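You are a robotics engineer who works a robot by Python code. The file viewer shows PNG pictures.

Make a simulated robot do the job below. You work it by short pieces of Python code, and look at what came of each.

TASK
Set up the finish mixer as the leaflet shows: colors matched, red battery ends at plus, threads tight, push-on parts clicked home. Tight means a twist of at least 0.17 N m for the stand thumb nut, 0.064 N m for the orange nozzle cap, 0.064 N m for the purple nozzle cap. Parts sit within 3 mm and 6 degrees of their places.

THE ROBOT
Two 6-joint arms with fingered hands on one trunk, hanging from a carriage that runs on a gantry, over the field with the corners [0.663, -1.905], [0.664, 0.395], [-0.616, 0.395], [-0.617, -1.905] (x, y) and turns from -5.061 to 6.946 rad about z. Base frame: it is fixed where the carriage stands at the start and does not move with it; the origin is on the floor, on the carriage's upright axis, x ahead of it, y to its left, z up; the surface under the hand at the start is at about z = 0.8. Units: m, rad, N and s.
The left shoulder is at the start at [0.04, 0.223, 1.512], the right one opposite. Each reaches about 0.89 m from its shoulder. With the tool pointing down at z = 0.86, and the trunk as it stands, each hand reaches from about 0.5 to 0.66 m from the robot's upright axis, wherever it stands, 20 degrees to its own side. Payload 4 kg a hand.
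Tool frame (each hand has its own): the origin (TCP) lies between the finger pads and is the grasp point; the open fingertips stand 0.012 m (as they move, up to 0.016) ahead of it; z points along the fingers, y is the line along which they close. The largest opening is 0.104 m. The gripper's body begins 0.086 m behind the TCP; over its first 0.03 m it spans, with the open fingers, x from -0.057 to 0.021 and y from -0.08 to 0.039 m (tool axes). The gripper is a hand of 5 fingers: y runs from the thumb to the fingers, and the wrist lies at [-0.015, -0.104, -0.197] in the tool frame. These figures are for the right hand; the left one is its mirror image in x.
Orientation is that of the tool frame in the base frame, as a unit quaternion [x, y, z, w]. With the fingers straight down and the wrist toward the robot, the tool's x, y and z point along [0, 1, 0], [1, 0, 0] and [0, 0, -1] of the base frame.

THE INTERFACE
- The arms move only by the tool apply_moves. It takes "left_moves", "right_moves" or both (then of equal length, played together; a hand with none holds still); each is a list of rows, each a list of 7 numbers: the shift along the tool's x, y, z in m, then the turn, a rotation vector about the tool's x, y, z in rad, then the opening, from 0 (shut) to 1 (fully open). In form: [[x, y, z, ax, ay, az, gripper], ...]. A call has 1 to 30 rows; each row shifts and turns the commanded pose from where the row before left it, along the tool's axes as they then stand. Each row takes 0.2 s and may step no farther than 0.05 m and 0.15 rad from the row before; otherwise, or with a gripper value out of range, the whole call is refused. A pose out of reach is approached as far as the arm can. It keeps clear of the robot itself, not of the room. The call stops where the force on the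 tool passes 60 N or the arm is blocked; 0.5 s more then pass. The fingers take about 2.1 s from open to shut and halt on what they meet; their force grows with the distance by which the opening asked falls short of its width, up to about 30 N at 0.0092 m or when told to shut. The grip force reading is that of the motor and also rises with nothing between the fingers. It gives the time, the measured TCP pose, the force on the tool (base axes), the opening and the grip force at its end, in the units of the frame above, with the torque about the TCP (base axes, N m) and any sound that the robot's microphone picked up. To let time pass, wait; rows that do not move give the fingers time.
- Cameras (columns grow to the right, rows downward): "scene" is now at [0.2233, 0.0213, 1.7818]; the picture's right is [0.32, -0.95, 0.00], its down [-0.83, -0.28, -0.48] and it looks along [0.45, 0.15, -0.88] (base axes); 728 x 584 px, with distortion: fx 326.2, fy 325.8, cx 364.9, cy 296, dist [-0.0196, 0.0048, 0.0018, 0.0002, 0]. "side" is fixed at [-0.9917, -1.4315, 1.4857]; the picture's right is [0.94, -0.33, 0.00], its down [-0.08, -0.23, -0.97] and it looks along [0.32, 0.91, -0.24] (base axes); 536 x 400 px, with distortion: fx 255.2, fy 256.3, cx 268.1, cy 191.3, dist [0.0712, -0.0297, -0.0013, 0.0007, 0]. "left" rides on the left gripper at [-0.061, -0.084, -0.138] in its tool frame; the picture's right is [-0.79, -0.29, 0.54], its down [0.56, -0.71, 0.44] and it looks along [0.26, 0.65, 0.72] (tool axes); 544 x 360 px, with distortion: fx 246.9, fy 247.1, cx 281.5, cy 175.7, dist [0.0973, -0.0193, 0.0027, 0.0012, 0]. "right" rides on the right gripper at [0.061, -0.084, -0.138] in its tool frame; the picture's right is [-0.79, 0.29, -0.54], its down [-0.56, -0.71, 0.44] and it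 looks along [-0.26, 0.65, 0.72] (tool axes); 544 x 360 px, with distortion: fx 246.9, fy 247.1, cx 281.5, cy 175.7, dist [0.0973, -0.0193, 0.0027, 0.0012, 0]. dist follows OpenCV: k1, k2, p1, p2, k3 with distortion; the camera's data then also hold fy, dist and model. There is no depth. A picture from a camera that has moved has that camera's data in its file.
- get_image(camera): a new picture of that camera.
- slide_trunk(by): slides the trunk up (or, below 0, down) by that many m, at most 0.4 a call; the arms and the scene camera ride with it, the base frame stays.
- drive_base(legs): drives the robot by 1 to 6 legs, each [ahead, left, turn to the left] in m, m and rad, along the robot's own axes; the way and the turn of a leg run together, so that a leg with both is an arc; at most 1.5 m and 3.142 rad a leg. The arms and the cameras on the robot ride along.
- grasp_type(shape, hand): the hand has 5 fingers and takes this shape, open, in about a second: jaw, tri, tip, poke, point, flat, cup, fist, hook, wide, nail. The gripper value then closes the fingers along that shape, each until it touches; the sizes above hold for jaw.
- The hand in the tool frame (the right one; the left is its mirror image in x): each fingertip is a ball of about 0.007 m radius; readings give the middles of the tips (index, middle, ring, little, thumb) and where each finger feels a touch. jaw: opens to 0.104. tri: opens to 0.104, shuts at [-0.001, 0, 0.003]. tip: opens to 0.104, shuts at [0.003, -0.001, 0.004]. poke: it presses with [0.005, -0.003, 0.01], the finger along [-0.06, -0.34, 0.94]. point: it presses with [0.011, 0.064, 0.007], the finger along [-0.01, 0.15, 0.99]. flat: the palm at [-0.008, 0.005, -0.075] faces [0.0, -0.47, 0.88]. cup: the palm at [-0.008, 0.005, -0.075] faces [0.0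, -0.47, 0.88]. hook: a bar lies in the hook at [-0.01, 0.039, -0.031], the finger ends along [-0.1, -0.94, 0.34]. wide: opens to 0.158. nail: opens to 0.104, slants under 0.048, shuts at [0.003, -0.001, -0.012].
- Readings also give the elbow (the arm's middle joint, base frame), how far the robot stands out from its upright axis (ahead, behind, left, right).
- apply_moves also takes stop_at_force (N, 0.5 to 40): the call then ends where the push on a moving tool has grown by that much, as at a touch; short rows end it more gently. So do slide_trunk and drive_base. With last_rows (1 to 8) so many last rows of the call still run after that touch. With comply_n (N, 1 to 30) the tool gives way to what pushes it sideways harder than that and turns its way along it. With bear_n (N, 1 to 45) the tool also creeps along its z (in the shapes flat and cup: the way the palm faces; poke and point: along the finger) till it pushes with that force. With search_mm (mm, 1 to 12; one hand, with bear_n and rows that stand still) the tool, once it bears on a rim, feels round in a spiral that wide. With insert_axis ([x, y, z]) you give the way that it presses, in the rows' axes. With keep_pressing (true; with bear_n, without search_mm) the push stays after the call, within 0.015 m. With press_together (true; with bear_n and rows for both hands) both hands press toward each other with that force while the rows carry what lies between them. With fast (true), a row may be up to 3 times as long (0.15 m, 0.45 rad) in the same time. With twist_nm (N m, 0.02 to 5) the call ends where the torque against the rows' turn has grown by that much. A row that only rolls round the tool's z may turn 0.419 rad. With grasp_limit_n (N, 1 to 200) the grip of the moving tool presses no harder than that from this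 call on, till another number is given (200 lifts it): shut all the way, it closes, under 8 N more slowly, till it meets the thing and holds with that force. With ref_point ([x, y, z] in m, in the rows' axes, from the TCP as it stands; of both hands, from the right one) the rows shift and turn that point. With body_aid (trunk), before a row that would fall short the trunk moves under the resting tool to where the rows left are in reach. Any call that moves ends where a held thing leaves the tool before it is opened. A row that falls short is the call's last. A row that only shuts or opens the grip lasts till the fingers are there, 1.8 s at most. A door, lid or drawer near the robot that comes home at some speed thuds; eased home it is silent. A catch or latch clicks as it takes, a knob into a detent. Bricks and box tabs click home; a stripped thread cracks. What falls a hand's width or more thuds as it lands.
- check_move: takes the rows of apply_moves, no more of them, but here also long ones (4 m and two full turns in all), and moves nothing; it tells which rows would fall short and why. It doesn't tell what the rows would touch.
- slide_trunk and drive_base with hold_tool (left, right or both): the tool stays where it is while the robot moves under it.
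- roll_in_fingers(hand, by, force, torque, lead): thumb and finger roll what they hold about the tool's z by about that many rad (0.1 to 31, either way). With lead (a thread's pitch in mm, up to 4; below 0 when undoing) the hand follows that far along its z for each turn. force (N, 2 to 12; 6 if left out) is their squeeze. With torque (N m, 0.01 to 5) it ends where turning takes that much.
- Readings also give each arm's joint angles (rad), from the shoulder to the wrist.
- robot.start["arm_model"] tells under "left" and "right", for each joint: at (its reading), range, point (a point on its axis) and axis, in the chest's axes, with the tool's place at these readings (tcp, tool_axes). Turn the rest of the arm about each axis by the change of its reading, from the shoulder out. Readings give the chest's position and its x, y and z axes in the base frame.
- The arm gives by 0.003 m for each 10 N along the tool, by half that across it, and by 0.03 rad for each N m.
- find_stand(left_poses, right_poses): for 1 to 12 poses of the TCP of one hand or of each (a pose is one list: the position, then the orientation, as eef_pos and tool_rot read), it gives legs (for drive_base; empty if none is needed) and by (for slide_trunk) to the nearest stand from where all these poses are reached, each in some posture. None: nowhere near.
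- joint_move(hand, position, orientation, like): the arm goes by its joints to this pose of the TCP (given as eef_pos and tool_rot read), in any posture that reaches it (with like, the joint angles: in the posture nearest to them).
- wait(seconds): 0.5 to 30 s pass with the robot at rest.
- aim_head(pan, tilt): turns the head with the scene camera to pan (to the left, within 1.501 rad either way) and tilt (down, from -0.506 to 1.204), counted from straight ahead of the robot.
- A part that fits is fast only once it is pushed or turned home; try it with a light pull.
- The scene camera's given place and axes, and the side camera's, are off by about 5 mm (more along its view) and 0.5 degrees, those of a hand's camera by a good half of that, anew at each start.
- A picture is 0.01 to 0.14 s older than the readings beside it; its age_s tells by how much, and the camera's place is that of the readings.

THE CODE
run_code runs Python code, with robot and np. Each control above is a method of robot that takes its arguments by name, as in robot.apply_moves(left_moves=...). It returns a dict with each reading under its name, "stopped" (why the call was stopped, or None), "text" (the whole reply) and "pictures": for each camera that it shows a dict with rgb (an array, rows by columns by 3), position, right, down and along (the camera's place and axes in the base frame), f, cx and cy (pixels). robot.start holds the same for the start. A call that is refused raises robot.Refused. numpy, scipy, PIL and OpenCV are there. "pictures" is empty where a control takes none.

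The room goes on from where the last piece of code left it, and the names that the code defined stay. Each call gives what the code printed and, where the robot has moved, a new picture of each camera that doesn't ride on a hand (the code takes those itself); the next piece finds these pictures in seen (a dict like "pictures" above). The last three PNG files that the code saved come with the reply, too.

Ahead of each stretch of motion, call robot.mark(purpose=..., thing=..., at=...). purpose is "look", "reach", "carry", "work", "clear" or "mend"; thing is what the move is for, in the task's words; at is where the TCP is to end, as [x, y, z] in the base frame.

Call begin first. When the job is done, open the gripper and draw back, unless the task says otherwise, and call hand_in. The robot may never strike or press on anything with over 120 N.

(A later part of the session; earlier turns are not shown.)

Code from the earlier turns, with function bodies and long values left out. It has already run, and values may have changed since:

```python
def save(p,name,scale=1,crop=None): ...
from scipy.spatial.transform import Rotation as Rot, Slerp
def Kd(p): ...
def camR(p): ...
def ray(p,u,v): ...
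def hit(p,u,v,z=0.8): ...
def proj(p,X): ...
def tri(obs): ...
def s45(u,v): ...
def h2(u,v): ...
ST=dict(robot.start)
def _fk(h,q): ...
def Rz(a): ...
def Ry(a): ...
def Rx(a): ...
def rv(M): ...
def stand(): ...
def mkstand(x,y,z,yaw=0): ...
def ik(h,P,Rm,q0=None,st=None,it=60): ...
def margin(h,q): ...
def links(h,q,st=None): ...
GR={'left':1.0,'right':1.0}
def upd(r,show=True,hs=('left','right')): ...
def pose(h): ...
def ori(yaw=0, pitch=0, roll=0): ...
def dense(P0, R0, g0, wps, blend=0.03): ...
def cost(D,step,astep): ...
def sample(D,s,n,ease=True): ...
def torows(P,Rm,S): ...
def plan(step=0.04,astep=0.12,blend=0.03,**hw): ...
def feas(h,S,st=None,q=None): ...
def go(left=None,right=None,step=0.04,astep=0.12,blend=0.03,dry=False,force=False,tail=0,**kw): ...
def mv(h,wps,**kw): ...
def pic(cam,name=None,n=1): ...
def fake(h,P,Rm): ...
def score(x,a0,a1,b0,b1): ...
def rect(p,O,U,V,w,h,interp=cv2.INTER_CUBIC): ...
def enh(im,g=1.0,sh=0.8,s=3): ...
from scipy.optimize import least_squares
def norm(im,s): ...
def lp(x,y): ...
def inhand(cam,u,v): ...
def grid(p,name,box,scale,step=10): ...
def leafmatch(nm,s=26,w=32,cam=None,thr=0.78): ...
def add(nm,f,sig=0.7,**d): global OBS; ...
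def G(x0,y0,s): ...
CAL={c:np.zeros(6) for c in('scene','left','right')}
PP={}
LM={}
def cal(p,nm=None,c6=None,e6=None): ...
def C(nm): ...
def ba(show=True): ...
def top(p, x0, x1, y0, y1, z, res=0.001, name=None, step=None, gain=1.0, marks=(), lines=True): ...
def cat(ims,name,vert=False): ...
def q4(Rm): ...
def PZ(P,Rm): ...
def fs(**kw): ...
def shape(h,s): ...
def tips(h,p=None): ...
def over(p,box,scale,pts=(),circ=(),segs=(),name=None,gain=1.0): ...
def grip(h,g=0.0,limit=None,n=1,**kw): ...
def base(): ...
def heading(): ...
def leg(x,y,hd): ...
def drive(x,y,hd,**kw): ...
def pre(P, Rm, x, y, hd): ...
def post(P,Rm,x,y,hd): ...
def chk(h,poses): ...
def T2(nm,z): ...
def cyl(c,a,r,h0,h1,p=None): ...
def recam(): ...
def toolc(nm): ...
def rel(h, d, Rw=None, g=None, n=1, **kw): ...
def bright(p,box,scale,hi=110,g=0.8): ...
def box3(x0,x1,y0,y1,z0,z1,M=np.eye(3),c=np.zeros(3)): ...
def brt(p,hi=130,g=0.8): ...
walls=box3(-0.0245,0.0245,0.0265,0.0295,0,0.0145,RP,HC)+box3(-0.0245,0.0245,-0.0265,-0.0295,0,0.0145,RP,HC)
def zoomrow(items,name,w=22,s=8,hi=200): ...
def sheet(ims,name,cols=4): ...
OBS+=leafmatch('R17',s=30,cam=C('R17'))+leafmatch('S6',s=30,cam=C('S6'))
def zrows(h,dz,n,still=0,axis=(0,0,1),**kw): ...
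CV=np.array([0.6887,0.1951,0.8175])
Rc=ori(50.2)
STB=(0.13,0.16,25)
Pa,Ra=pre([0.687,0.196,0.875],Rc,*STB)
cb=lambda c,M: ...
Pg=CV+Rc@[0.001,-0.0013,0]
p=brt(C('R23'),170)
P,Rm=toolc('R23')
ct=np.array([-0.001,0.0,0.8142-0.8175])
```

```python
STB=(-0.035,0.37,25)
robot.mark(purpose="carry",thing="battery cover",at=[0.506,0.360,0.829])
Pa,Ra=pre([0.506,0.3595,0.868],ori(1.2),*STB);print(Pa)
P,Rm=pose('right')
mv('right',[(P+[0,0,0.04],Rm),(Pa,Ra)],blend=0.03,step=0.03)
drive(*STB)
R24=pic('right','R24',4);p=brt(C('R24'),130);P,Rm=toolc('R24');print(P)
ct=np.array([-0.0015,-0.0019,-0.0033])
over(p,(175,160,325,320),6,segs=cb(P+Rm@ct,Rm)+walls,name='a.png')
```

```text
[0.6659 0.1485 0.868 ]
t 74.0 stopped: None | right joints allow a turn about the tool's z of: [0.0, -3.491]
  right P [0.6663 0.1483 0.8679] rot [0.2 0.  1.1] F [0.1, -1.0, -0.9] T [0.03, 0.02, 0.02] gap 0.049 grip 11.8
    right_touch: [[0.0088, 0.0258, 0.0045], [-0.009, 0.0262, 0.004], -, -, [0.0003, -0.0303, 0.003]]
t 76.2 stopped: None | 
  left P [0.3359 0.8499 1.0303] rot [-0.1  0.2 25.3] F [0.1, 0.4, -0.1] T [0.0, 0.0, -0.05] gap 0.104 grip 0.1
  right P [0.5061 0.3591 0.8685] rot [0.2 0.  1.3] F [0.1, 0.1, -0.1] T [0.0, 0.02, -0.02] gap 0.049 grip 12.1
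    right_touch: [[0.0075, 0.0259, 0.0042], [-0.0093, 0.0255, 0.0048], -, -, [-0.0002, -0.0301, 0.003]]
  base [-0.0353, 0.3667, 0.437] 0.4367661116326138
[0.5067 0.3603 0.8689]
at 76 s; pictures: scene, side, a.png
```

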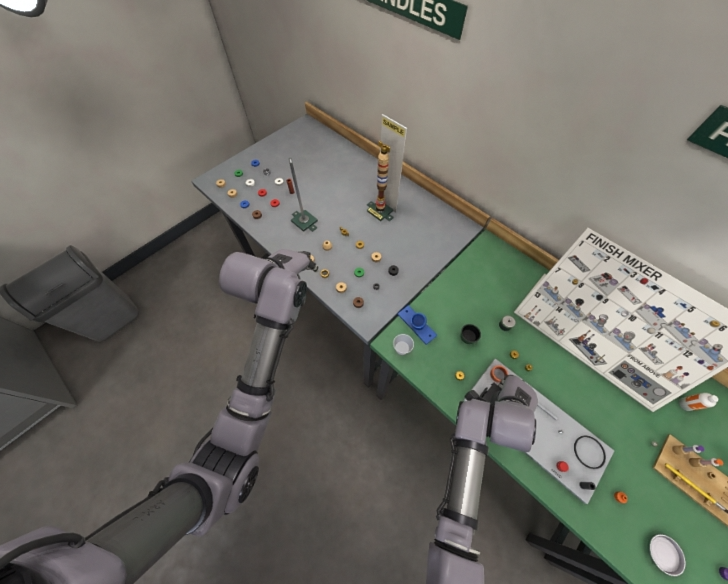

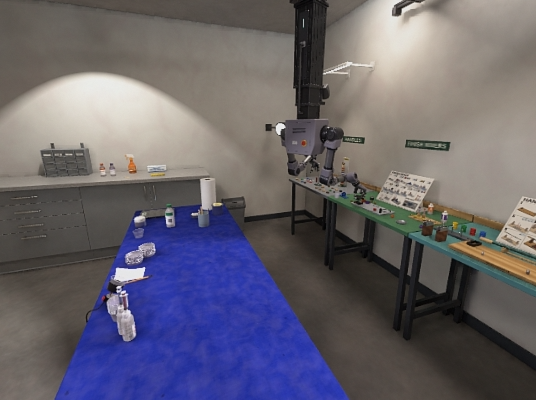

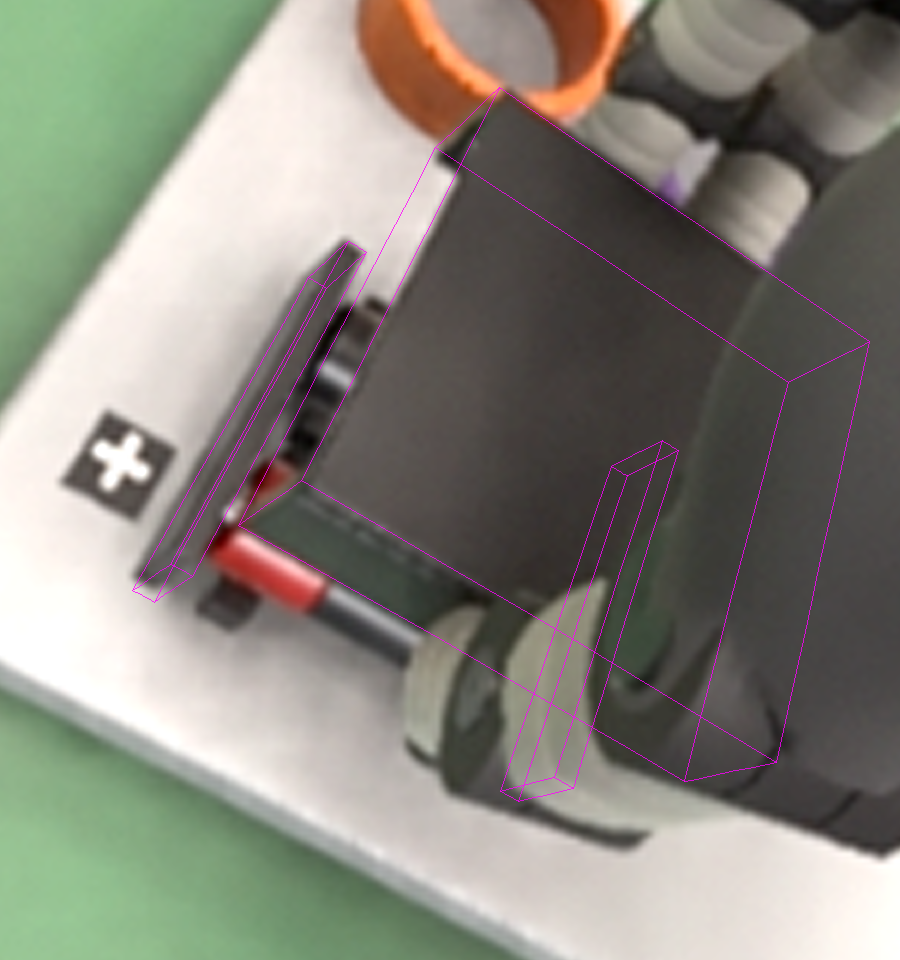

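```python
rel('right',[0,0,-0.021],n=2)
rel('right',[0,0,-0.022],n=8,stop_at_force=5)
R25=pic('right','R25',3);p=brt(C('R25'),130);P,Rm=toolc('R25');print(P)
over(p,(175,160,325,320),4.5,segs=cb(P+Rm@ct,Rm)+walls,name='a.png')
```

```text
t 77.2 stopped: None | right joints allow a turn about the tool's z of: [0.0, -2.967]
  right P [0.505  0.3594 0.8471] rot [0.2 0.  1.3] F [0.0, 0.1, 0.0] T [0.0, 0.02, -0.03] gap 0.049 grip 11.7
    right_touch: [[0.0078, 0.0264, 0.0035], [-0.0101, 0.0264, 0.0043], -, -, [-0.0001, -0.0305, 0.0025]]
t 79.5 stopped: stopped in row 8 (right hand): the force on the tool changed by as much as was asked; the commanded pose now lies on the row's line, as far along as the tool got | right joints allow a turn about the tool's z of: [0.175, -2.618] | heard: snap | stopped in row 8 (right hand): the force on the tool changed by as much as was asked; the commanded pose now lies on the row's line, as far along as the tool got
  right P [0.5068 0.3592 0.8296] rot [ 0.1 -0.1  1.3] F [1.3, 1.7, -2.3] T [0.0, -0.05, 0.01] gap 0.0488 grip 11.7
    right_touch: [[0.0077, 0.0261, 0.0035], [-0.0101, 0.0253, 0.0045], -, -, [-0.0004, -0.0295, 0.0033]]
[0.5055 0.3601 0.8299]
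at 80 s; pictures: scene, side, a.png
```

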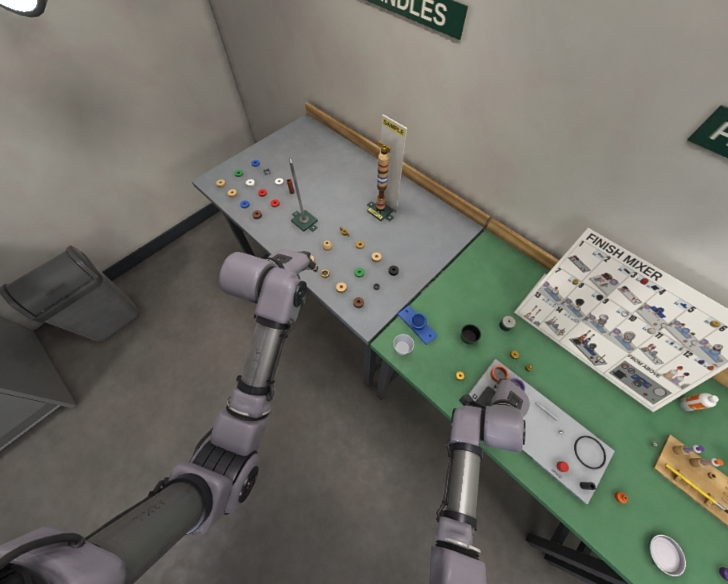

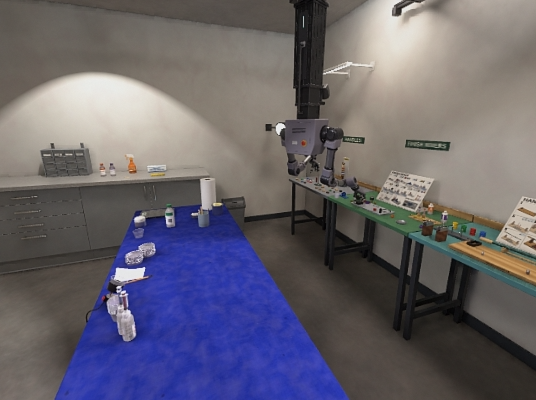

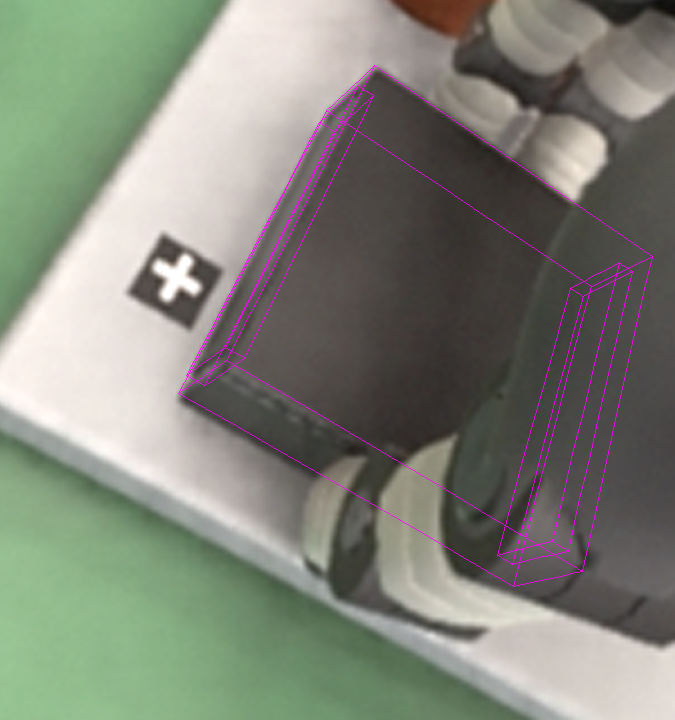

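```python
robot.mark(purpose="clear",thing="battery cover",at=[0.57,0.33,0.99])
grip('right',0.6)
P,Rm=pose('right')
mv('right',[(P+[0,0,0.06],Rm,0.65),([0.57,0.33,0.99],ori(15),0.65)],blend=0.04)
L3=pic('left','L3',4);S7=pic('scene','S7',4);R26=pic('right','R26',4)
save(L3,'a.png',2);save(R26,'b.png',2)
cat([top(C(n),0.42,0.62,0.56,0.72,0.805,0.0004,gain=1.2) for n in('S7','S5','L3','R26')],'c.png')
```

```text
t 81.0 stopped: None | right joints allow a turn about the tool's z of: [0.175, -2.618]
  right P [0.5057 0.3578 0.8282] rot [0.2 0.  1.3] F [-0.2, 0.7, 0.5] T [-0.02, 0.04, 0.0] gap 0.0631 grip 0.1
    right_mean force: [0.47, 0.99, -0.32]
   tips [[0.0087, 0.0379, 0.0045], [-0.01, 0.0379, 0.0047]] [0.0003, -0.0401, 0.0032]
t 82.7 stopped: None | right joints allow a turn about the tool's z of: [1.92, -1.92]
  right P [0.5694 0.3306 0.9915] rot [-0.1 -0.2 15. ] F [0.7, -0.5, 0.2] T [0.03, 0.0, 0.03] gap 0.0668 grip 0.0
at 83 s; pictures: scene, side, a.png, b.png, c.png
```

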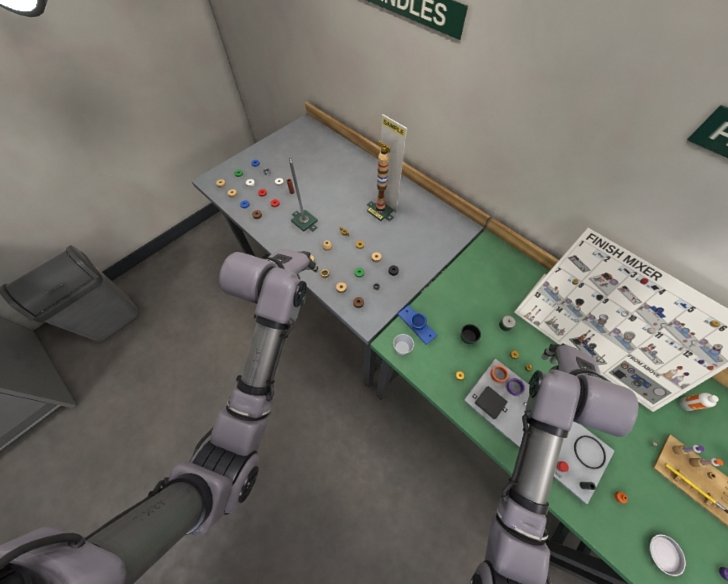

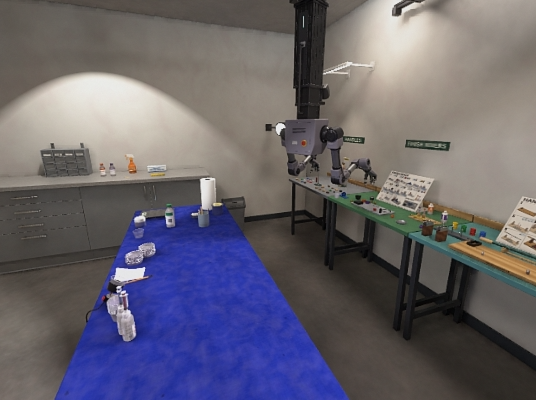

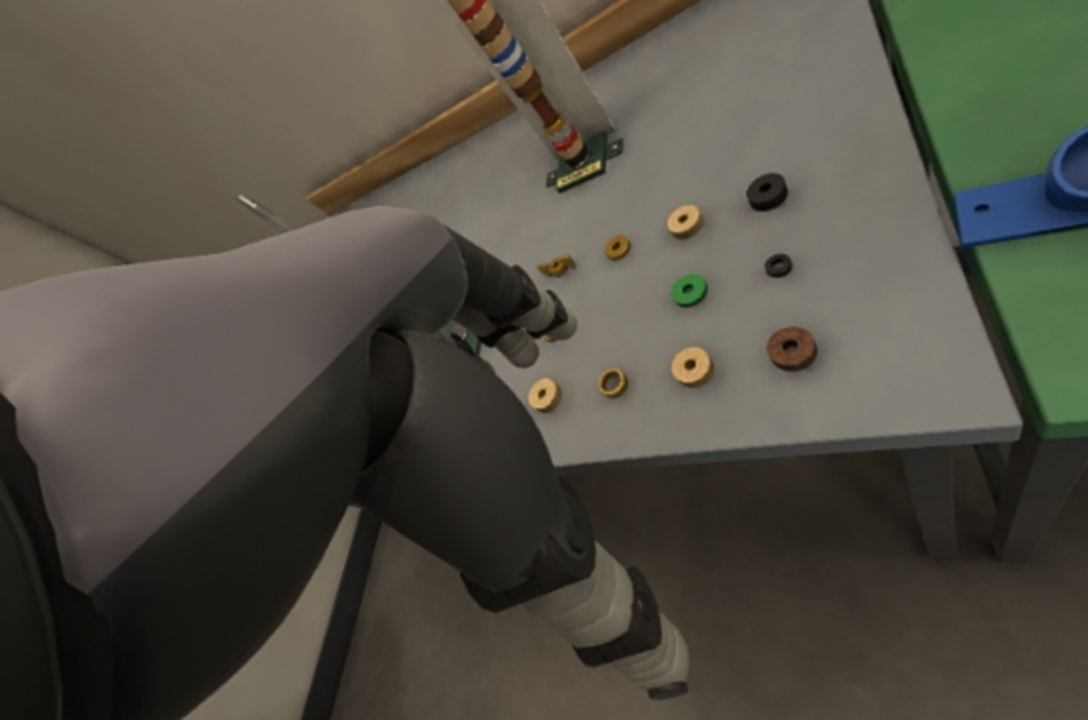

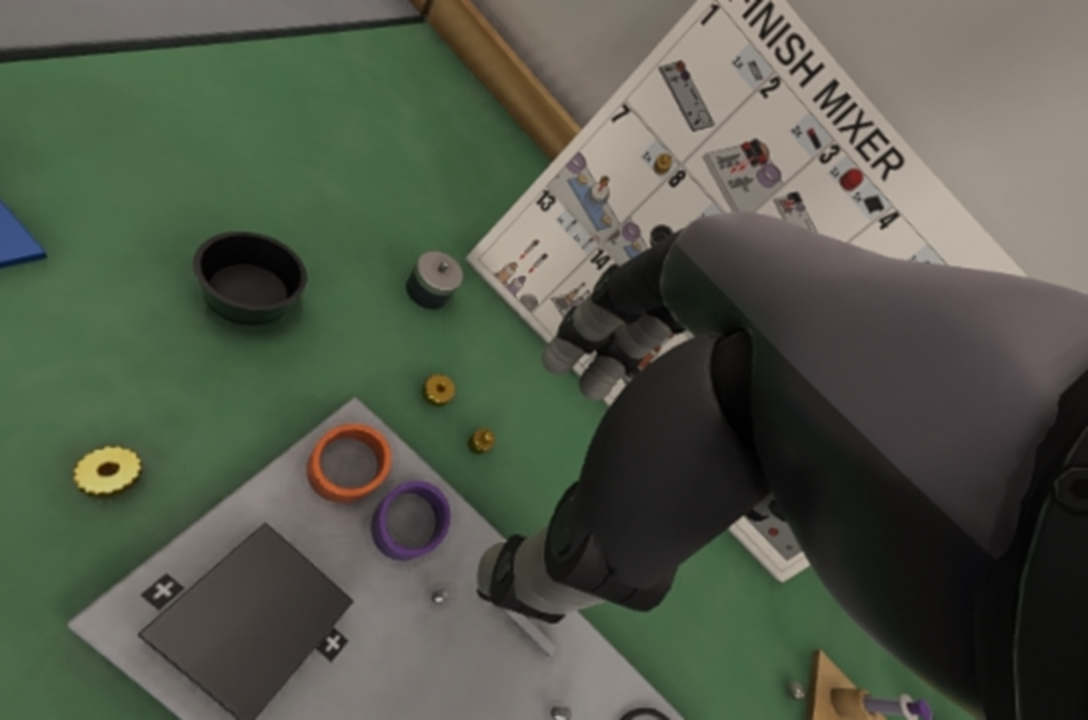

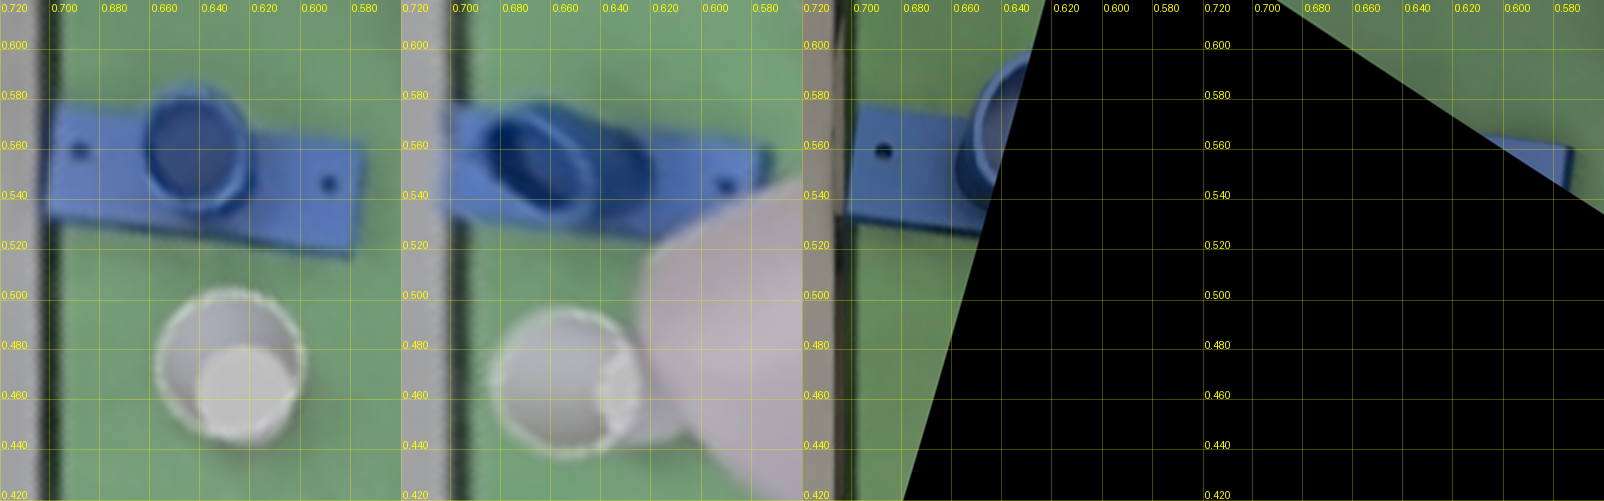

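```python
STB=(0.09,0.33,55)
Pa,Ra=pre([0.575,0.625,0.925],ori(82),*STB);print(Pa)
chk('right',[(Pa,Ra),pre([0.55,0.638,0.83],ori(82),*STB)])
robot.mark(purpose="reach",thing="blue stand",at=[0.55,0.638,0.83])
mv('right',[(Pa,Ra,0.65)])
drive(*STB)
R27=pic('right','R27',4);S8=pic('scene','S8',4)
save(R27,'a.png',2)
X=[0.55,0.638,0.82]
cat(zoomrow([('S7',X),('S5',X),('S0',X),('S8',X)],None,w=24,s=8),'b.png')
```

```text
[0.5319 0.3803 0.925 ]
chk ok
t 84.6 stopped: None | right joints allow a turn about the tool's z of: [0.698, -2.618]
  right P [0.5314 0.3802 0.9242] rot [-0.4  0.3 51.9] F [0.6, -0.7, -1.1] T [0.0, -0.02, 0.0] gap 0.0668 grip 0.0
t 86.7 stopped: None | 
  left P [0.1717 0.934  1.0309] rot [-0.3  0.3 55.2] F [0.3, 0.6, 0.0] T [-0.01, 0.03, 0.02] gap 0.104 grip 0.1
  right P [0.5764 0.6253 0.9239] rot [ 0.2  0.2 81.7] F [-0.3, 0.5, -0.2] T [0.04, -0.01, -0.01] gap 0.0668 grip 0.1
  base [0.0951, 0.3286, 0.954] 0.9578010091766755
at 87 s; pictures: scene, side, a.png, b.png
```

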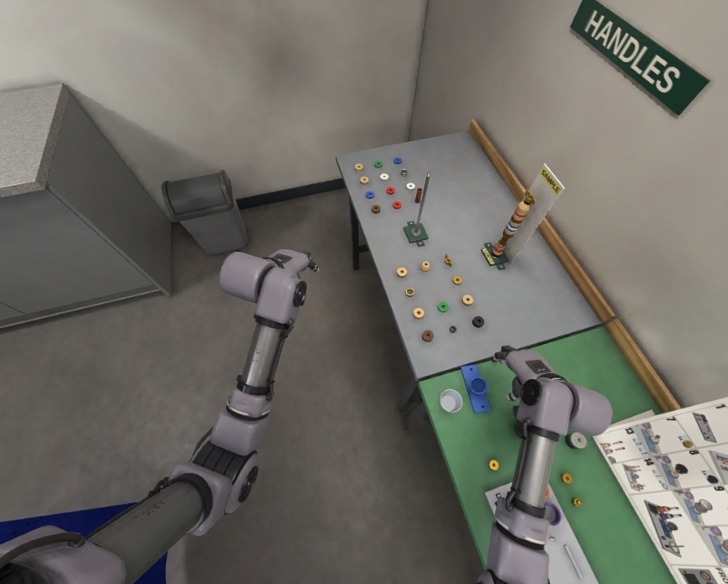

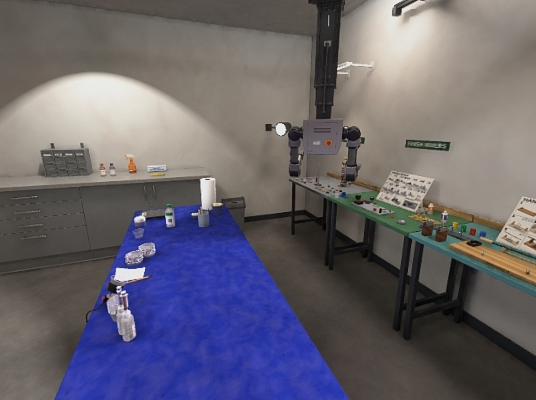

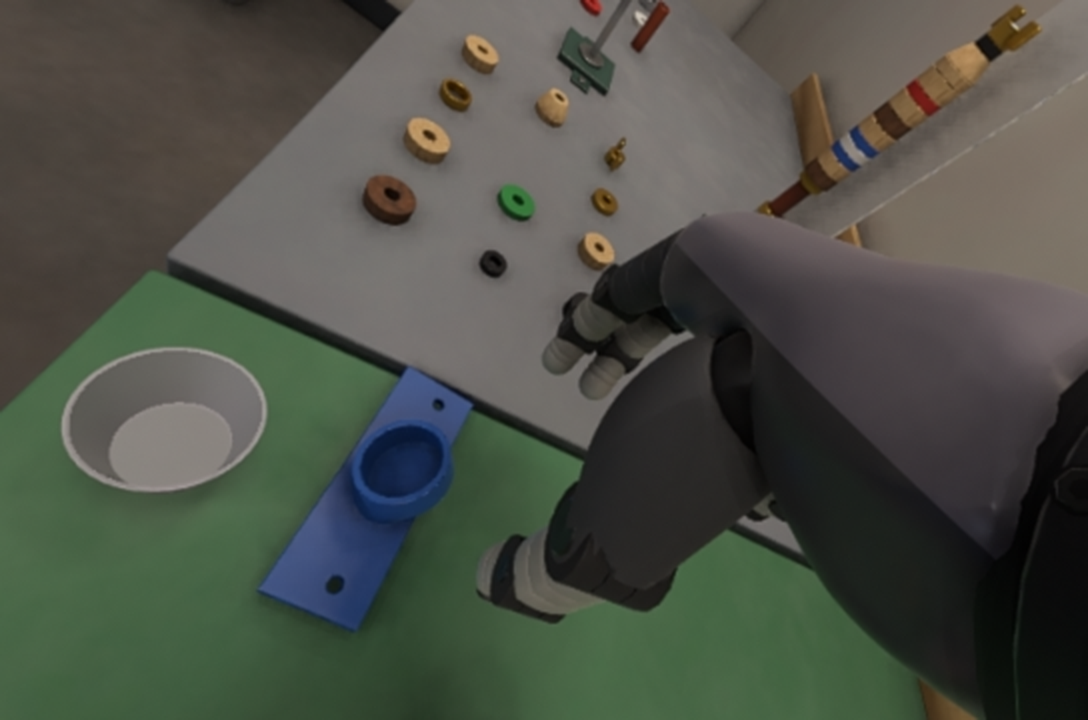

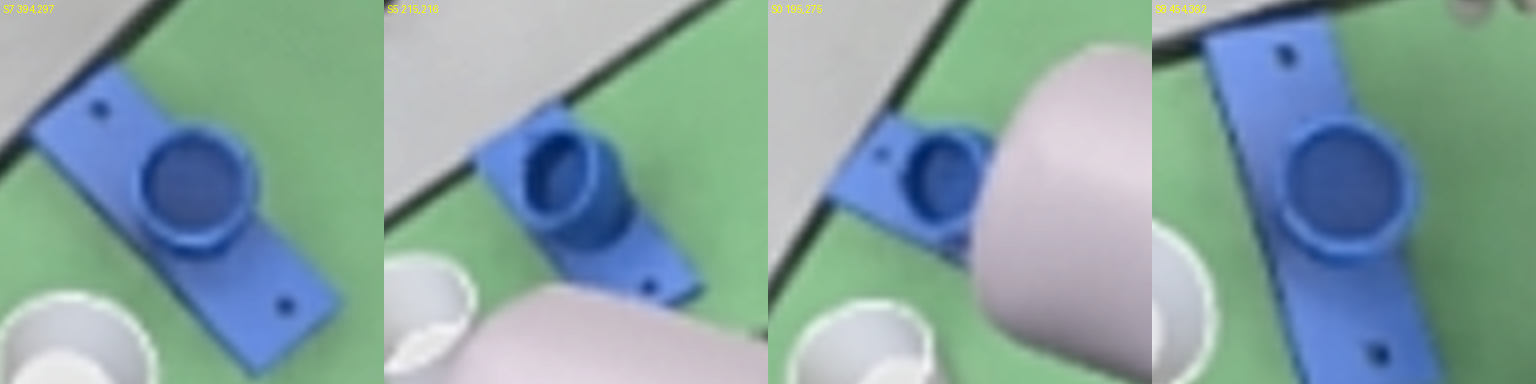

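```python
cat([bright(R27,(120,175,245,320),7,170,0.8),bright(L3,(470,50,544,135),8,170,0.8)],'a.png')
```

```text
at 87 s; pictures: a.png
```

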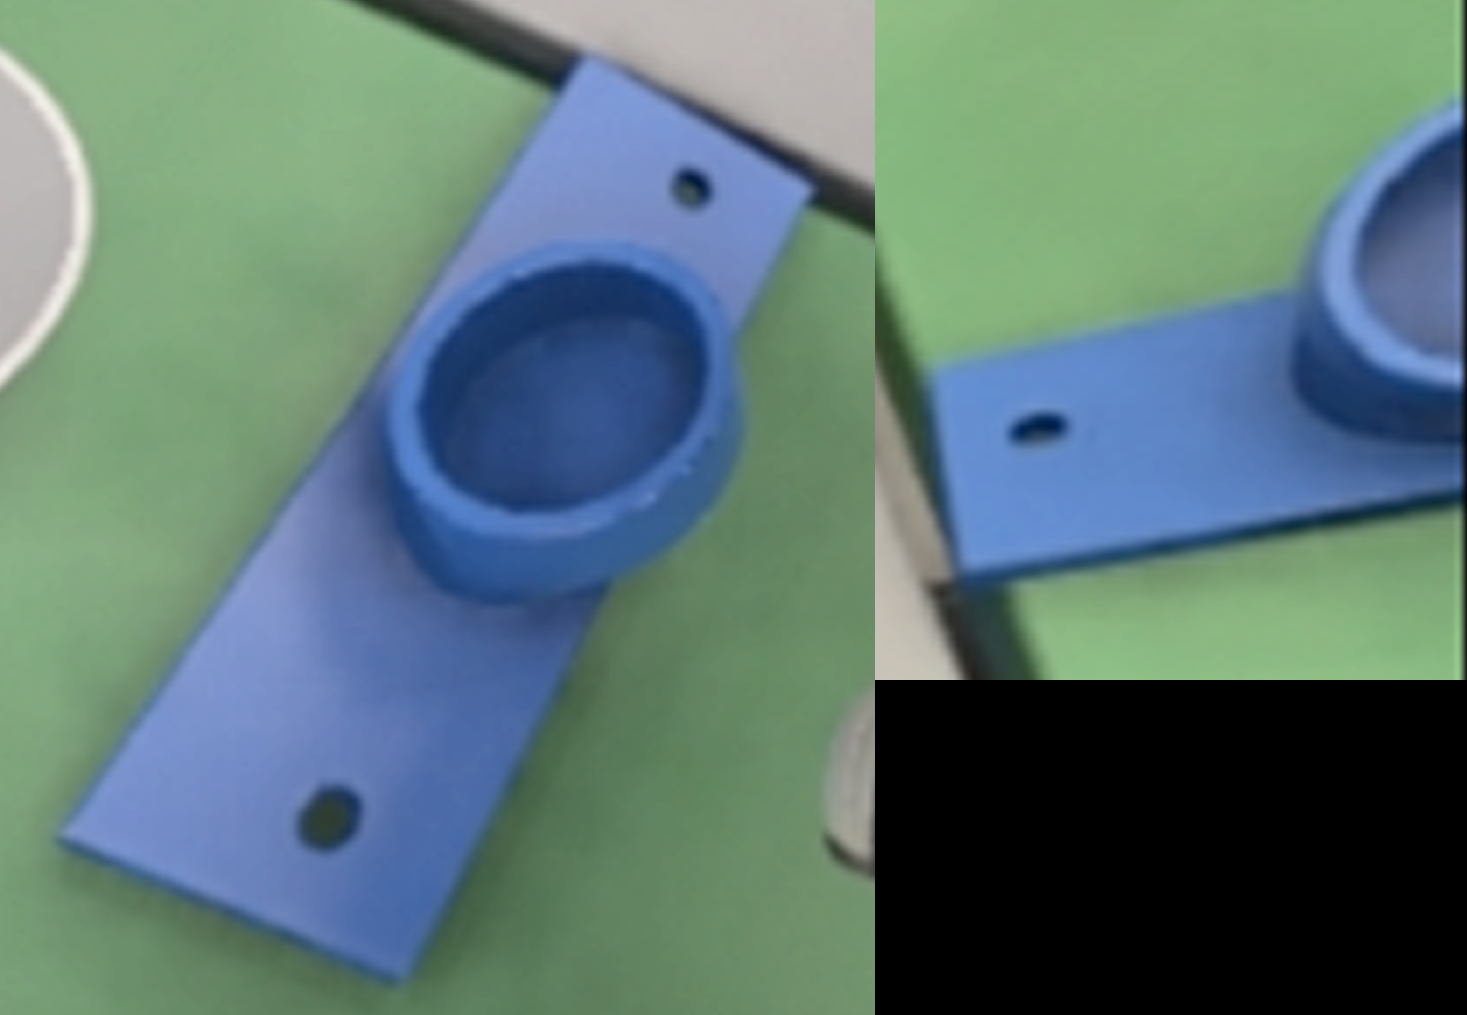

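```python
g27=G(120,175,7);gL3=lambda u,v:(470+(u-875)/8,50+v/8)
add('R27',g27,0.4,hL=(692,188),hR=(329,818),sc1=(588,52),sc2=(815,188),sc3=(403,978),sc4=(57,834))
add('L3',gL3,0.5,hL=(1038,428),sc1=(962,578),sc2=(928,374))
add('S7',G(394,297,8),0.4,hL=(99,109),hR=(286,305))
add('S5',lambda u,v:(215+(u-384)/8,216+v/8),0.4,hR=(649,287))
add('S8',lambda u,v:(454+(u-1152)/8,362+v/8),0.4,hL=(1286,54),hR=(1379,354))
add('R26',h2,0.6,sc3=(45,255),pFL=(355,398),pNL=(68,625),plusL=(162,591),plusR=(333,644),nutA=(440,388),nutB=(107,468),motsh=(444,266))
OBS+=leafmatch('S7',s=30,cam=C('S7'))+leafmatch('R26',s=30,cam=C('R26'))
ba(False);print(CAL)
for k in('hL','hR','sc1','sc2','sc3','nutA','nutB','motsh','plusL','pNL','pFL'): print(k,LM[k],end='; ')
def fitcirc(obs,c0,n0,r0,fixn=False,fixr=False,extra=None):
    # obs: list of (cam, [(u,v)..]) ; residual = in-plane radial error scaled
    n0=np.array(n0,float)/np.linalg.norm(n0);e1=np.cross(n0,[0,1,0.01]);e1/=np.linalg.norm(e1);e2=np.cross(n0,e1)
    t=np.linspace(0,2*np.pi,361)[:,None]
    def unpack(x):
        n=n0 if fixn else n0+e1*x[3]+e2*x[4];return x[:3],n/np.linalg.norm(n),(r0 if fixr else x[5])
    def f(x):
        c,n,r=unpack(x);a=np.cross(n,e2);a/=np.linalg.norm(a);b=np.cross(n,a);X=c+r*(np.cos(t)*a+np.sin(t)*b);res=[]
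        for p,uv in obs:
            q=proj(p,X)
            for w in uv:
                i=np.argmin(((q[:-1]-w)**2).sum(1));tg=q[(i+1)%360]-q[(i-1)%360];tg/=np.linalg.norm(tg);d=np.array(w)-q[i];res.append(d[0]*tg[1]-d[1]*tg[0])
        return np.r_[res,x[3:5]*0.1,(x[5]-r0)*1,extra(c,n,r) if extra else []]
    o=least_squares(f,np.r_[c0,0,0,r0],x_scale=[.001]*3+[.05,.05,.001],diff_step=None);c,n,r=unpack(o.x)
    print('c',c,'n',n,'tilt %.1f'%np.degrees(np.arccos(abs(n[2]))),'r %.4f'%r,'rms %.2f'%np.sqrt(np.mean(o.fun**2)));return c,n,r
ob=[(C('R27'),[g27(*x) for x in[(420,410),(440,338),(500,282),(590,261),(665,277),(707,340),(690,425),(630,485),(540,514),(460,492)]]),
    (C('L3'),[gL3(*x) for x in[(1356,262),(1375,205),(1415,160),(1455,132),(1372,315),(1415,348),(1455,357)]]),
    (C('S7'),[G(394,297,8)(*x) for x in[(141,185),(190,131),(241,180),(192,235),(155,148),(227,218)]]),
    (C('S5'),[(215+(u-384)/8,216+v/8) for u,v in[(527,185),(565,133),(587,165),(546,213),(572,198),(538,152)]]),
    (C('S8'),[(454+(u-1152)/8,362+v/8) for u,v in[(1287,178),(1340,125),(1403,185),(1346,242)]])]
c_,n_,r_=fitcirc(ob,[0.545,0.638,0.84],[-0.5,0.07,0.86],0.017)
```

```text
{'scene': array([ 0.0021, -0.0022,  0.007 , -0.0067,  0.0021, -0.0078]), 'left': array([-0.0035,  0.0004,  0.0003,  0.0045,  0.0018,  0.0002]), 'right': array([ 0.0029,  0.0011, -0.0052,  0.0041, -0.0046,  0.003 ])}
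hL [0.558  0.6865 0.8061]; hR [0.5448 0.5867 0.8074]; sc1 [0.5334 0.7018 0.8052]; sc2 [0.5778 0.6965 0.8048]; sc3 [0.5618 0.5734 0.8027]; nutA [0.665  0.3806 0.8126]; nutB [0.5098 0.4564 0.8127]; motsh [0.7248 0.447  0.8422]; plusL [0.4902 0.3953 0.8159]; pNL [0.4648 0.4094 0.8114]; pFL [0.6152 0.4125 0.8139]; c [0.5459 0.6375 0.8355] n [-0.4849  0.0794  0.8709] tilt 29.4 r 0.0185 rms 0.34
at 87 s; pictures: none, as the robot has not moved
```

```python
Rg=ori(82.5);gc=np.array([0.5505,0.637,0.825])
Pg=gc-Rg@[-0.001,0,0.004]
mv('right',[(Pg+[0,0,0.05],Rg,0.6),(Pg,Rg,0.56)],blend=0.03,step=0.025)
grip('right',0.0,limit=14,n=3)
R28=pic('right','R28',3);P,Rm=toolc('R28');print(P)
bright(R28,(130,110,400,360),3.5,170).save('a.png')
```

```text
t 88.3 stopped: None | right joints allow a turn about the tool's z of: [0.524, -1.396]
  right P [0.5494 0.6353 0.8289] rot [ 0.1  0.3 82.2] F [0.6, -0.5, -0.2] T [-0.02, -0.02, 0.04] gap 0.0582 grip 0.1
t 90.0 stopped: None | right joints allow a turn about the tool's z of: [0.524, -1.396]
  right P [0.5494 0.6357 0.8292] rot [ 0.2  0.2 82.2] F [-0.7, 0.0, 0.0] T [0.05, 0.01, 0.0] gap 0.0358 grip 9.5
    right_mean force: [0.16, 0.17, -0.06]
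    right_touch: [[0.0061, 0.0187, 0.0029], [-0.0092, 0.0196, 0.0038], -, -, [-0.0012, -0.0233, 0.0014]]
   tips [[0.008, 0.0244, 0.0035], [-0.0106, 0.0254, 0.0039]] [0.0005, -0.0288, 0.0033]
[0.5496 0.636  0.8308]
at 90 s; pictures: scene, side, a.png
```

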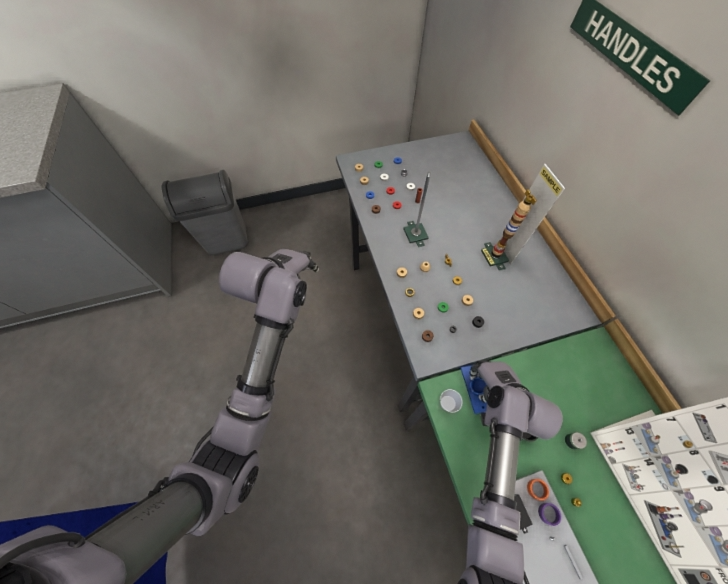

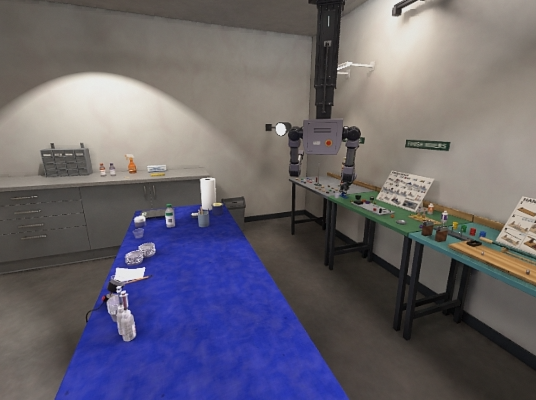

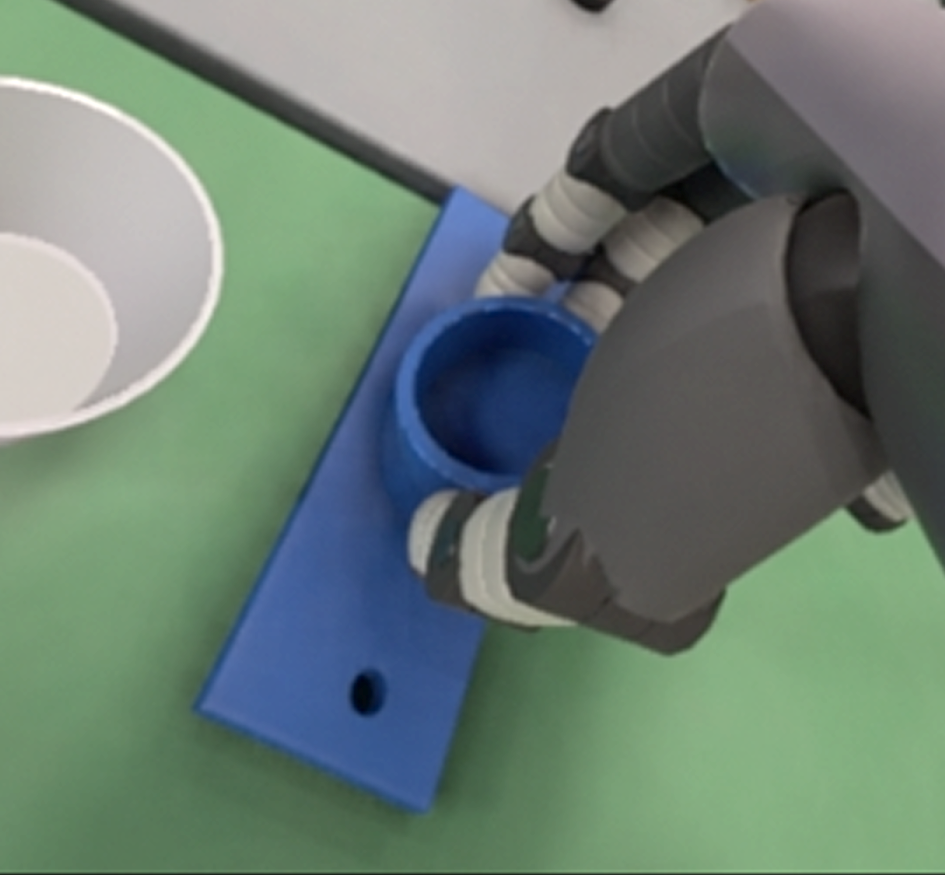

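```python
STB=(0.11,-0.07,55)
robot.mark(purpose="carry",thing="blue stand",at=[0.5636,0.241,0.844])
Pa,Ra=pre([0.5636,0.241,0.885],ori(90.6),*STB);print(Pa)
P,Rm=pose('right')
mv('right',[(P+[0,0,0.03],Rm),(Pa,Ra)],blend=0.02,step=0.02,astep=0.06)
drive(*STB)
R29=pic('right','R29',4);S9=pic('scene','S9',4);P,Rm=toolc('R29');print(P)
bright(R29,(130,110,400,360),5,170).save('a.png')
```

```text
[0.5495 0.6389 0.885 ]
t 91.5 stopped: None | right joints allow a turn about the tool's z of: [0.524, -1.745]
  right P [0.5502 0.64   0.8856] rot [ 0.  -0.4 90.9] F [0.0, 0.0, -0.4] T [-0.02, 0.01, -0.03] gap 0.0346 grip 13.5
    right_touch: [[0.0053, 0.0195, 0.0036], [-0.0092, 0.0201, 0.0056], -, -, [-0.0024, -0.0225, 0.0016]]
t 94.2 stopped: None | 
  left P [0.1843 0.5354 1.0295] rot [-0.2  0.  55.4] F [-0.3, -0.5, -0.4] T [-0.02, 0.01, -0.01] gap 0.104 grip 0.0
  right P [0.5639 0.244  0.8861] rot [ 0.  -0.4 91.1] F [-0.1, -0.6, -0.9] T [0.02, 0.01, 0.01] gap 0.0345 grip 14.0
    right_touch: [[0.0069, 0.0193, 0.0042], [-0.0094, 0.0196, 0.0049], -, -, [-0.0013, -0.0221, 0.0022]]
  base [0.1064, -0.0654, 0.963] 0.9612418688537357
[0.5624 0.2431 0.8862]
at 94 s; pictures: scene, side, a.png
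```

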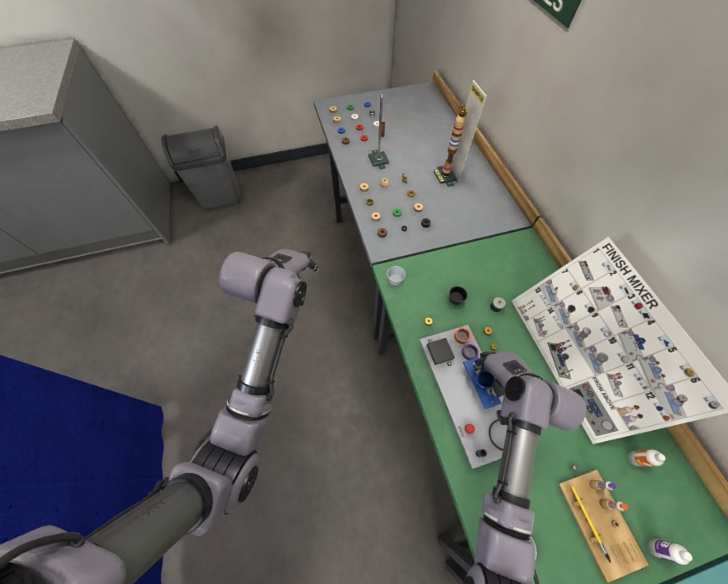

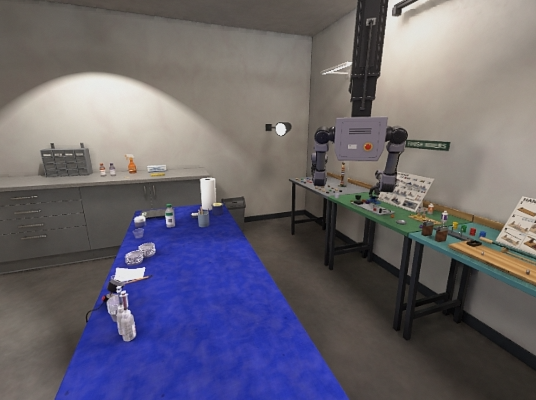

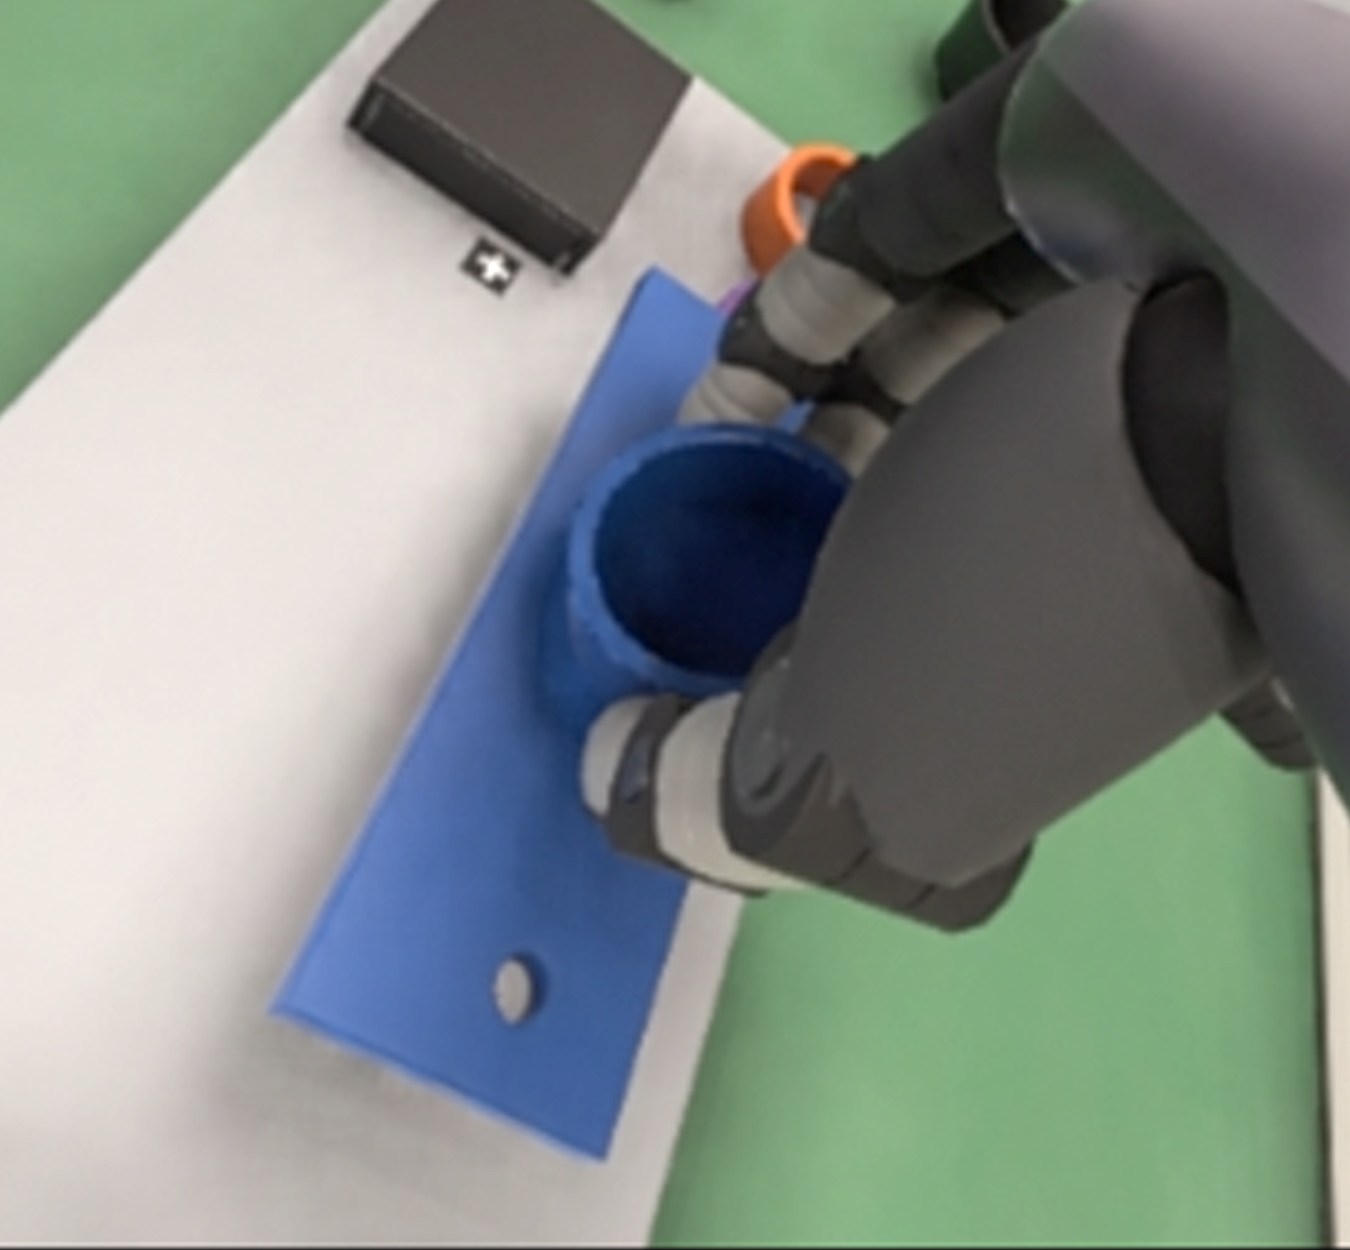

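```python
g29=G(130,110,5)
add('R29',g29,0.4,plusR=(491,266),cvNR=(376,72),cvFR=(604,238),cvFL=(693,76))
add('R26',h2,0.5,cvFL=(266,523),cvFR=(353,602),cvNL=(139,635))
add('R25',G(175,160,4.5),0.5,cvFL=(376,67),plusL=(175,279))
add('R24',G(175,160,6),0.4,plusL=(119,465))
ba(False)
for k in('cvFL','cvFR','plusR','stL','stR','stLb','stRb'): print(k,LM[k],end='; ')
print(PP['R29'])
p=C('R27');zt=0.805
pts27={k:hit(p,*g27(*uv),zt) for k,uv in dict(hL=(692,188),hR=(329,818),sc1=(588,52),sc2=(815,188),sc3=(403,976),sc4=(58,832)).items()}
mid=(pts27['hL']+pts27['hR'])/2;dv=pts27['hL']-pts27['hR'];yw=np.arctan2(-dv[0],dv[1]);print(mid,np.linalg.norm(dv),np.degrees(yw))
SM={k:Rz(-yw)@(v-mid) for k,v in pts27.items()};print(SM)
def pnp(p,model,uv,X0,R0,sp=(.01,.01,.002),sr=(.02,.02,.2)):
    model=np.array(model);uv=np.array(uv)
    def f(x):
        Rm=Rot.from_rotvec(x[3:]).as_matrix()@R0
        return np.r_[(proj(p,X0+x[:3]+model@Rm.T)-uv).ravel()/0.4,x[:3]/sp,x[3:]/sr]
    o=least_squares(f,np.zeros(6),x_scale=[.001]*3+[.01]*3);Rm=Rot.from_rotvec(o.x[3:]).as_matrix()@R0
    print('pnp',X0+o.x[:3],np.degrees(rv(Rm)),'res',(o.fun[:-6]*0.4).round(1));return X0+o.x[:3],Rm
g28=G(130,110,3.5)
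X28,M28=pnp(C('R28'),[SM[k] for k in('hR','sc1','sc3','sc4')],[g28(368,693),g28(459,185),g28(428,809),g28(197,708)],mid,Rz(yw))
X29,M29=pnp(C('R29'),[SM[k] for k in('hR','sc1','sc3','sc4')],[g29(520,989),g29(655,265),g29(606,1157),g29(275,1006)],np.array([0.565,0.243,0.861]),Rz(0.02))
```

```text
cvFL [0.5308 0.387  0.8332]; cvFR [0.5318 0.3278 0.8332]; plusR [0.5171 0.3191 0.8148]; stL [0.565  0.2908 0.8287]; stR [0.5666 0.1905 0.829 ]; stLb [0.5645 0.2903 0.814 ]; stRb [0.5662 0.1902 0.8142]; [ 0.0002  0.0002  0.0001  0.0004 -0.0003 -0.0004]
[0.5521 0.6368 0.805 ] 0.10049824832387669 -7.309203850984248
{'hL': array([0.    , 0.0502, 0.    ]), 'hR': array([ 0.    , -0.0502,  0.    ]), 'sc1': array([-0.0261,  0.0622,  0.    ]), 'sc2': array([0.0185, 0.0624, 0.    ]), 'sc3': array([ 0.0176, -0.0618,  0.    ]), 'sc4': array([-0.0263, -0.0619,  0.    ])}
pnp [0.5531 0.6347 0.807 ] [ 0.3267 -1.3753 -6.8365] res [-0.   0.1 -0.3 -0.1 -0.3  0.3  0.5 -0.3]
pnp [0.5659 0.2424 0.863 ] [-0.0981 -1.432   1.4295] res [ 0.1 -0.  -0.2 -0.1 -0.4  0.2  0.4 -0.1]
at 94 s; pictures: none, as the robot has not moved
```

```python
rel('right',[0,-0.0018,-0.023],Rw=Rz(np.radians(-0.4)),n=3)
rel('right',[0,0,-0.024],n=9,stop_at_force=3)
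R30=pic('right','R30',3);P,Rm=toolc('R30');print(P)
bright(R30,(130,110,400,360),3.5,170).save('a.png')
```

```text
t 95.4 stopped: None | right joints allow a turn about the tool's z of: [0.698, -1.571]
  right P [0.5638 0.2414 0.8633] rot [ 0.  -0.2 90.7] F [0.8, 0.3, -0.4] T [-0.02, 0.0, 0.0] gap 0.0345 grip 13.7
    right_touch: [[0.0068, 0.0183, 0.0034], [-0.0095, 0.0203, 0.0051], -, -, [-0.0014, -0.0219, 0.0023]]
t 97.4 stopped: stopped in row 8 (right hand): the force on the tool changed by as much as was asked; the commanded pose now lies on the row's line, as far along as the tool got | right joints allow a turn about the tool's z of: [0.698, -1.396] | stopped in row 8 (right hand): the force on the tool changed by as much as was asked; the commanded pose now lies on the row's line, as far along as the tool got
  right P [0.5627 0.2418 0.8475] rot [ 0.3 -0.3 90.6] F [-0.9, -0.2, 0.9] T [0.04, 0.01, 0.02] gap 0.0342 grip 14.2
    right_touch: [[0.0062, 0.0202, 0.004], [-0.0089, 0.0206, 0.0055], -, -, [-0.0012, -0.0225, 0.0031]]
[0.5638 0.242  0.8498]
at 97 s; pictures: scene, side, a.png
```

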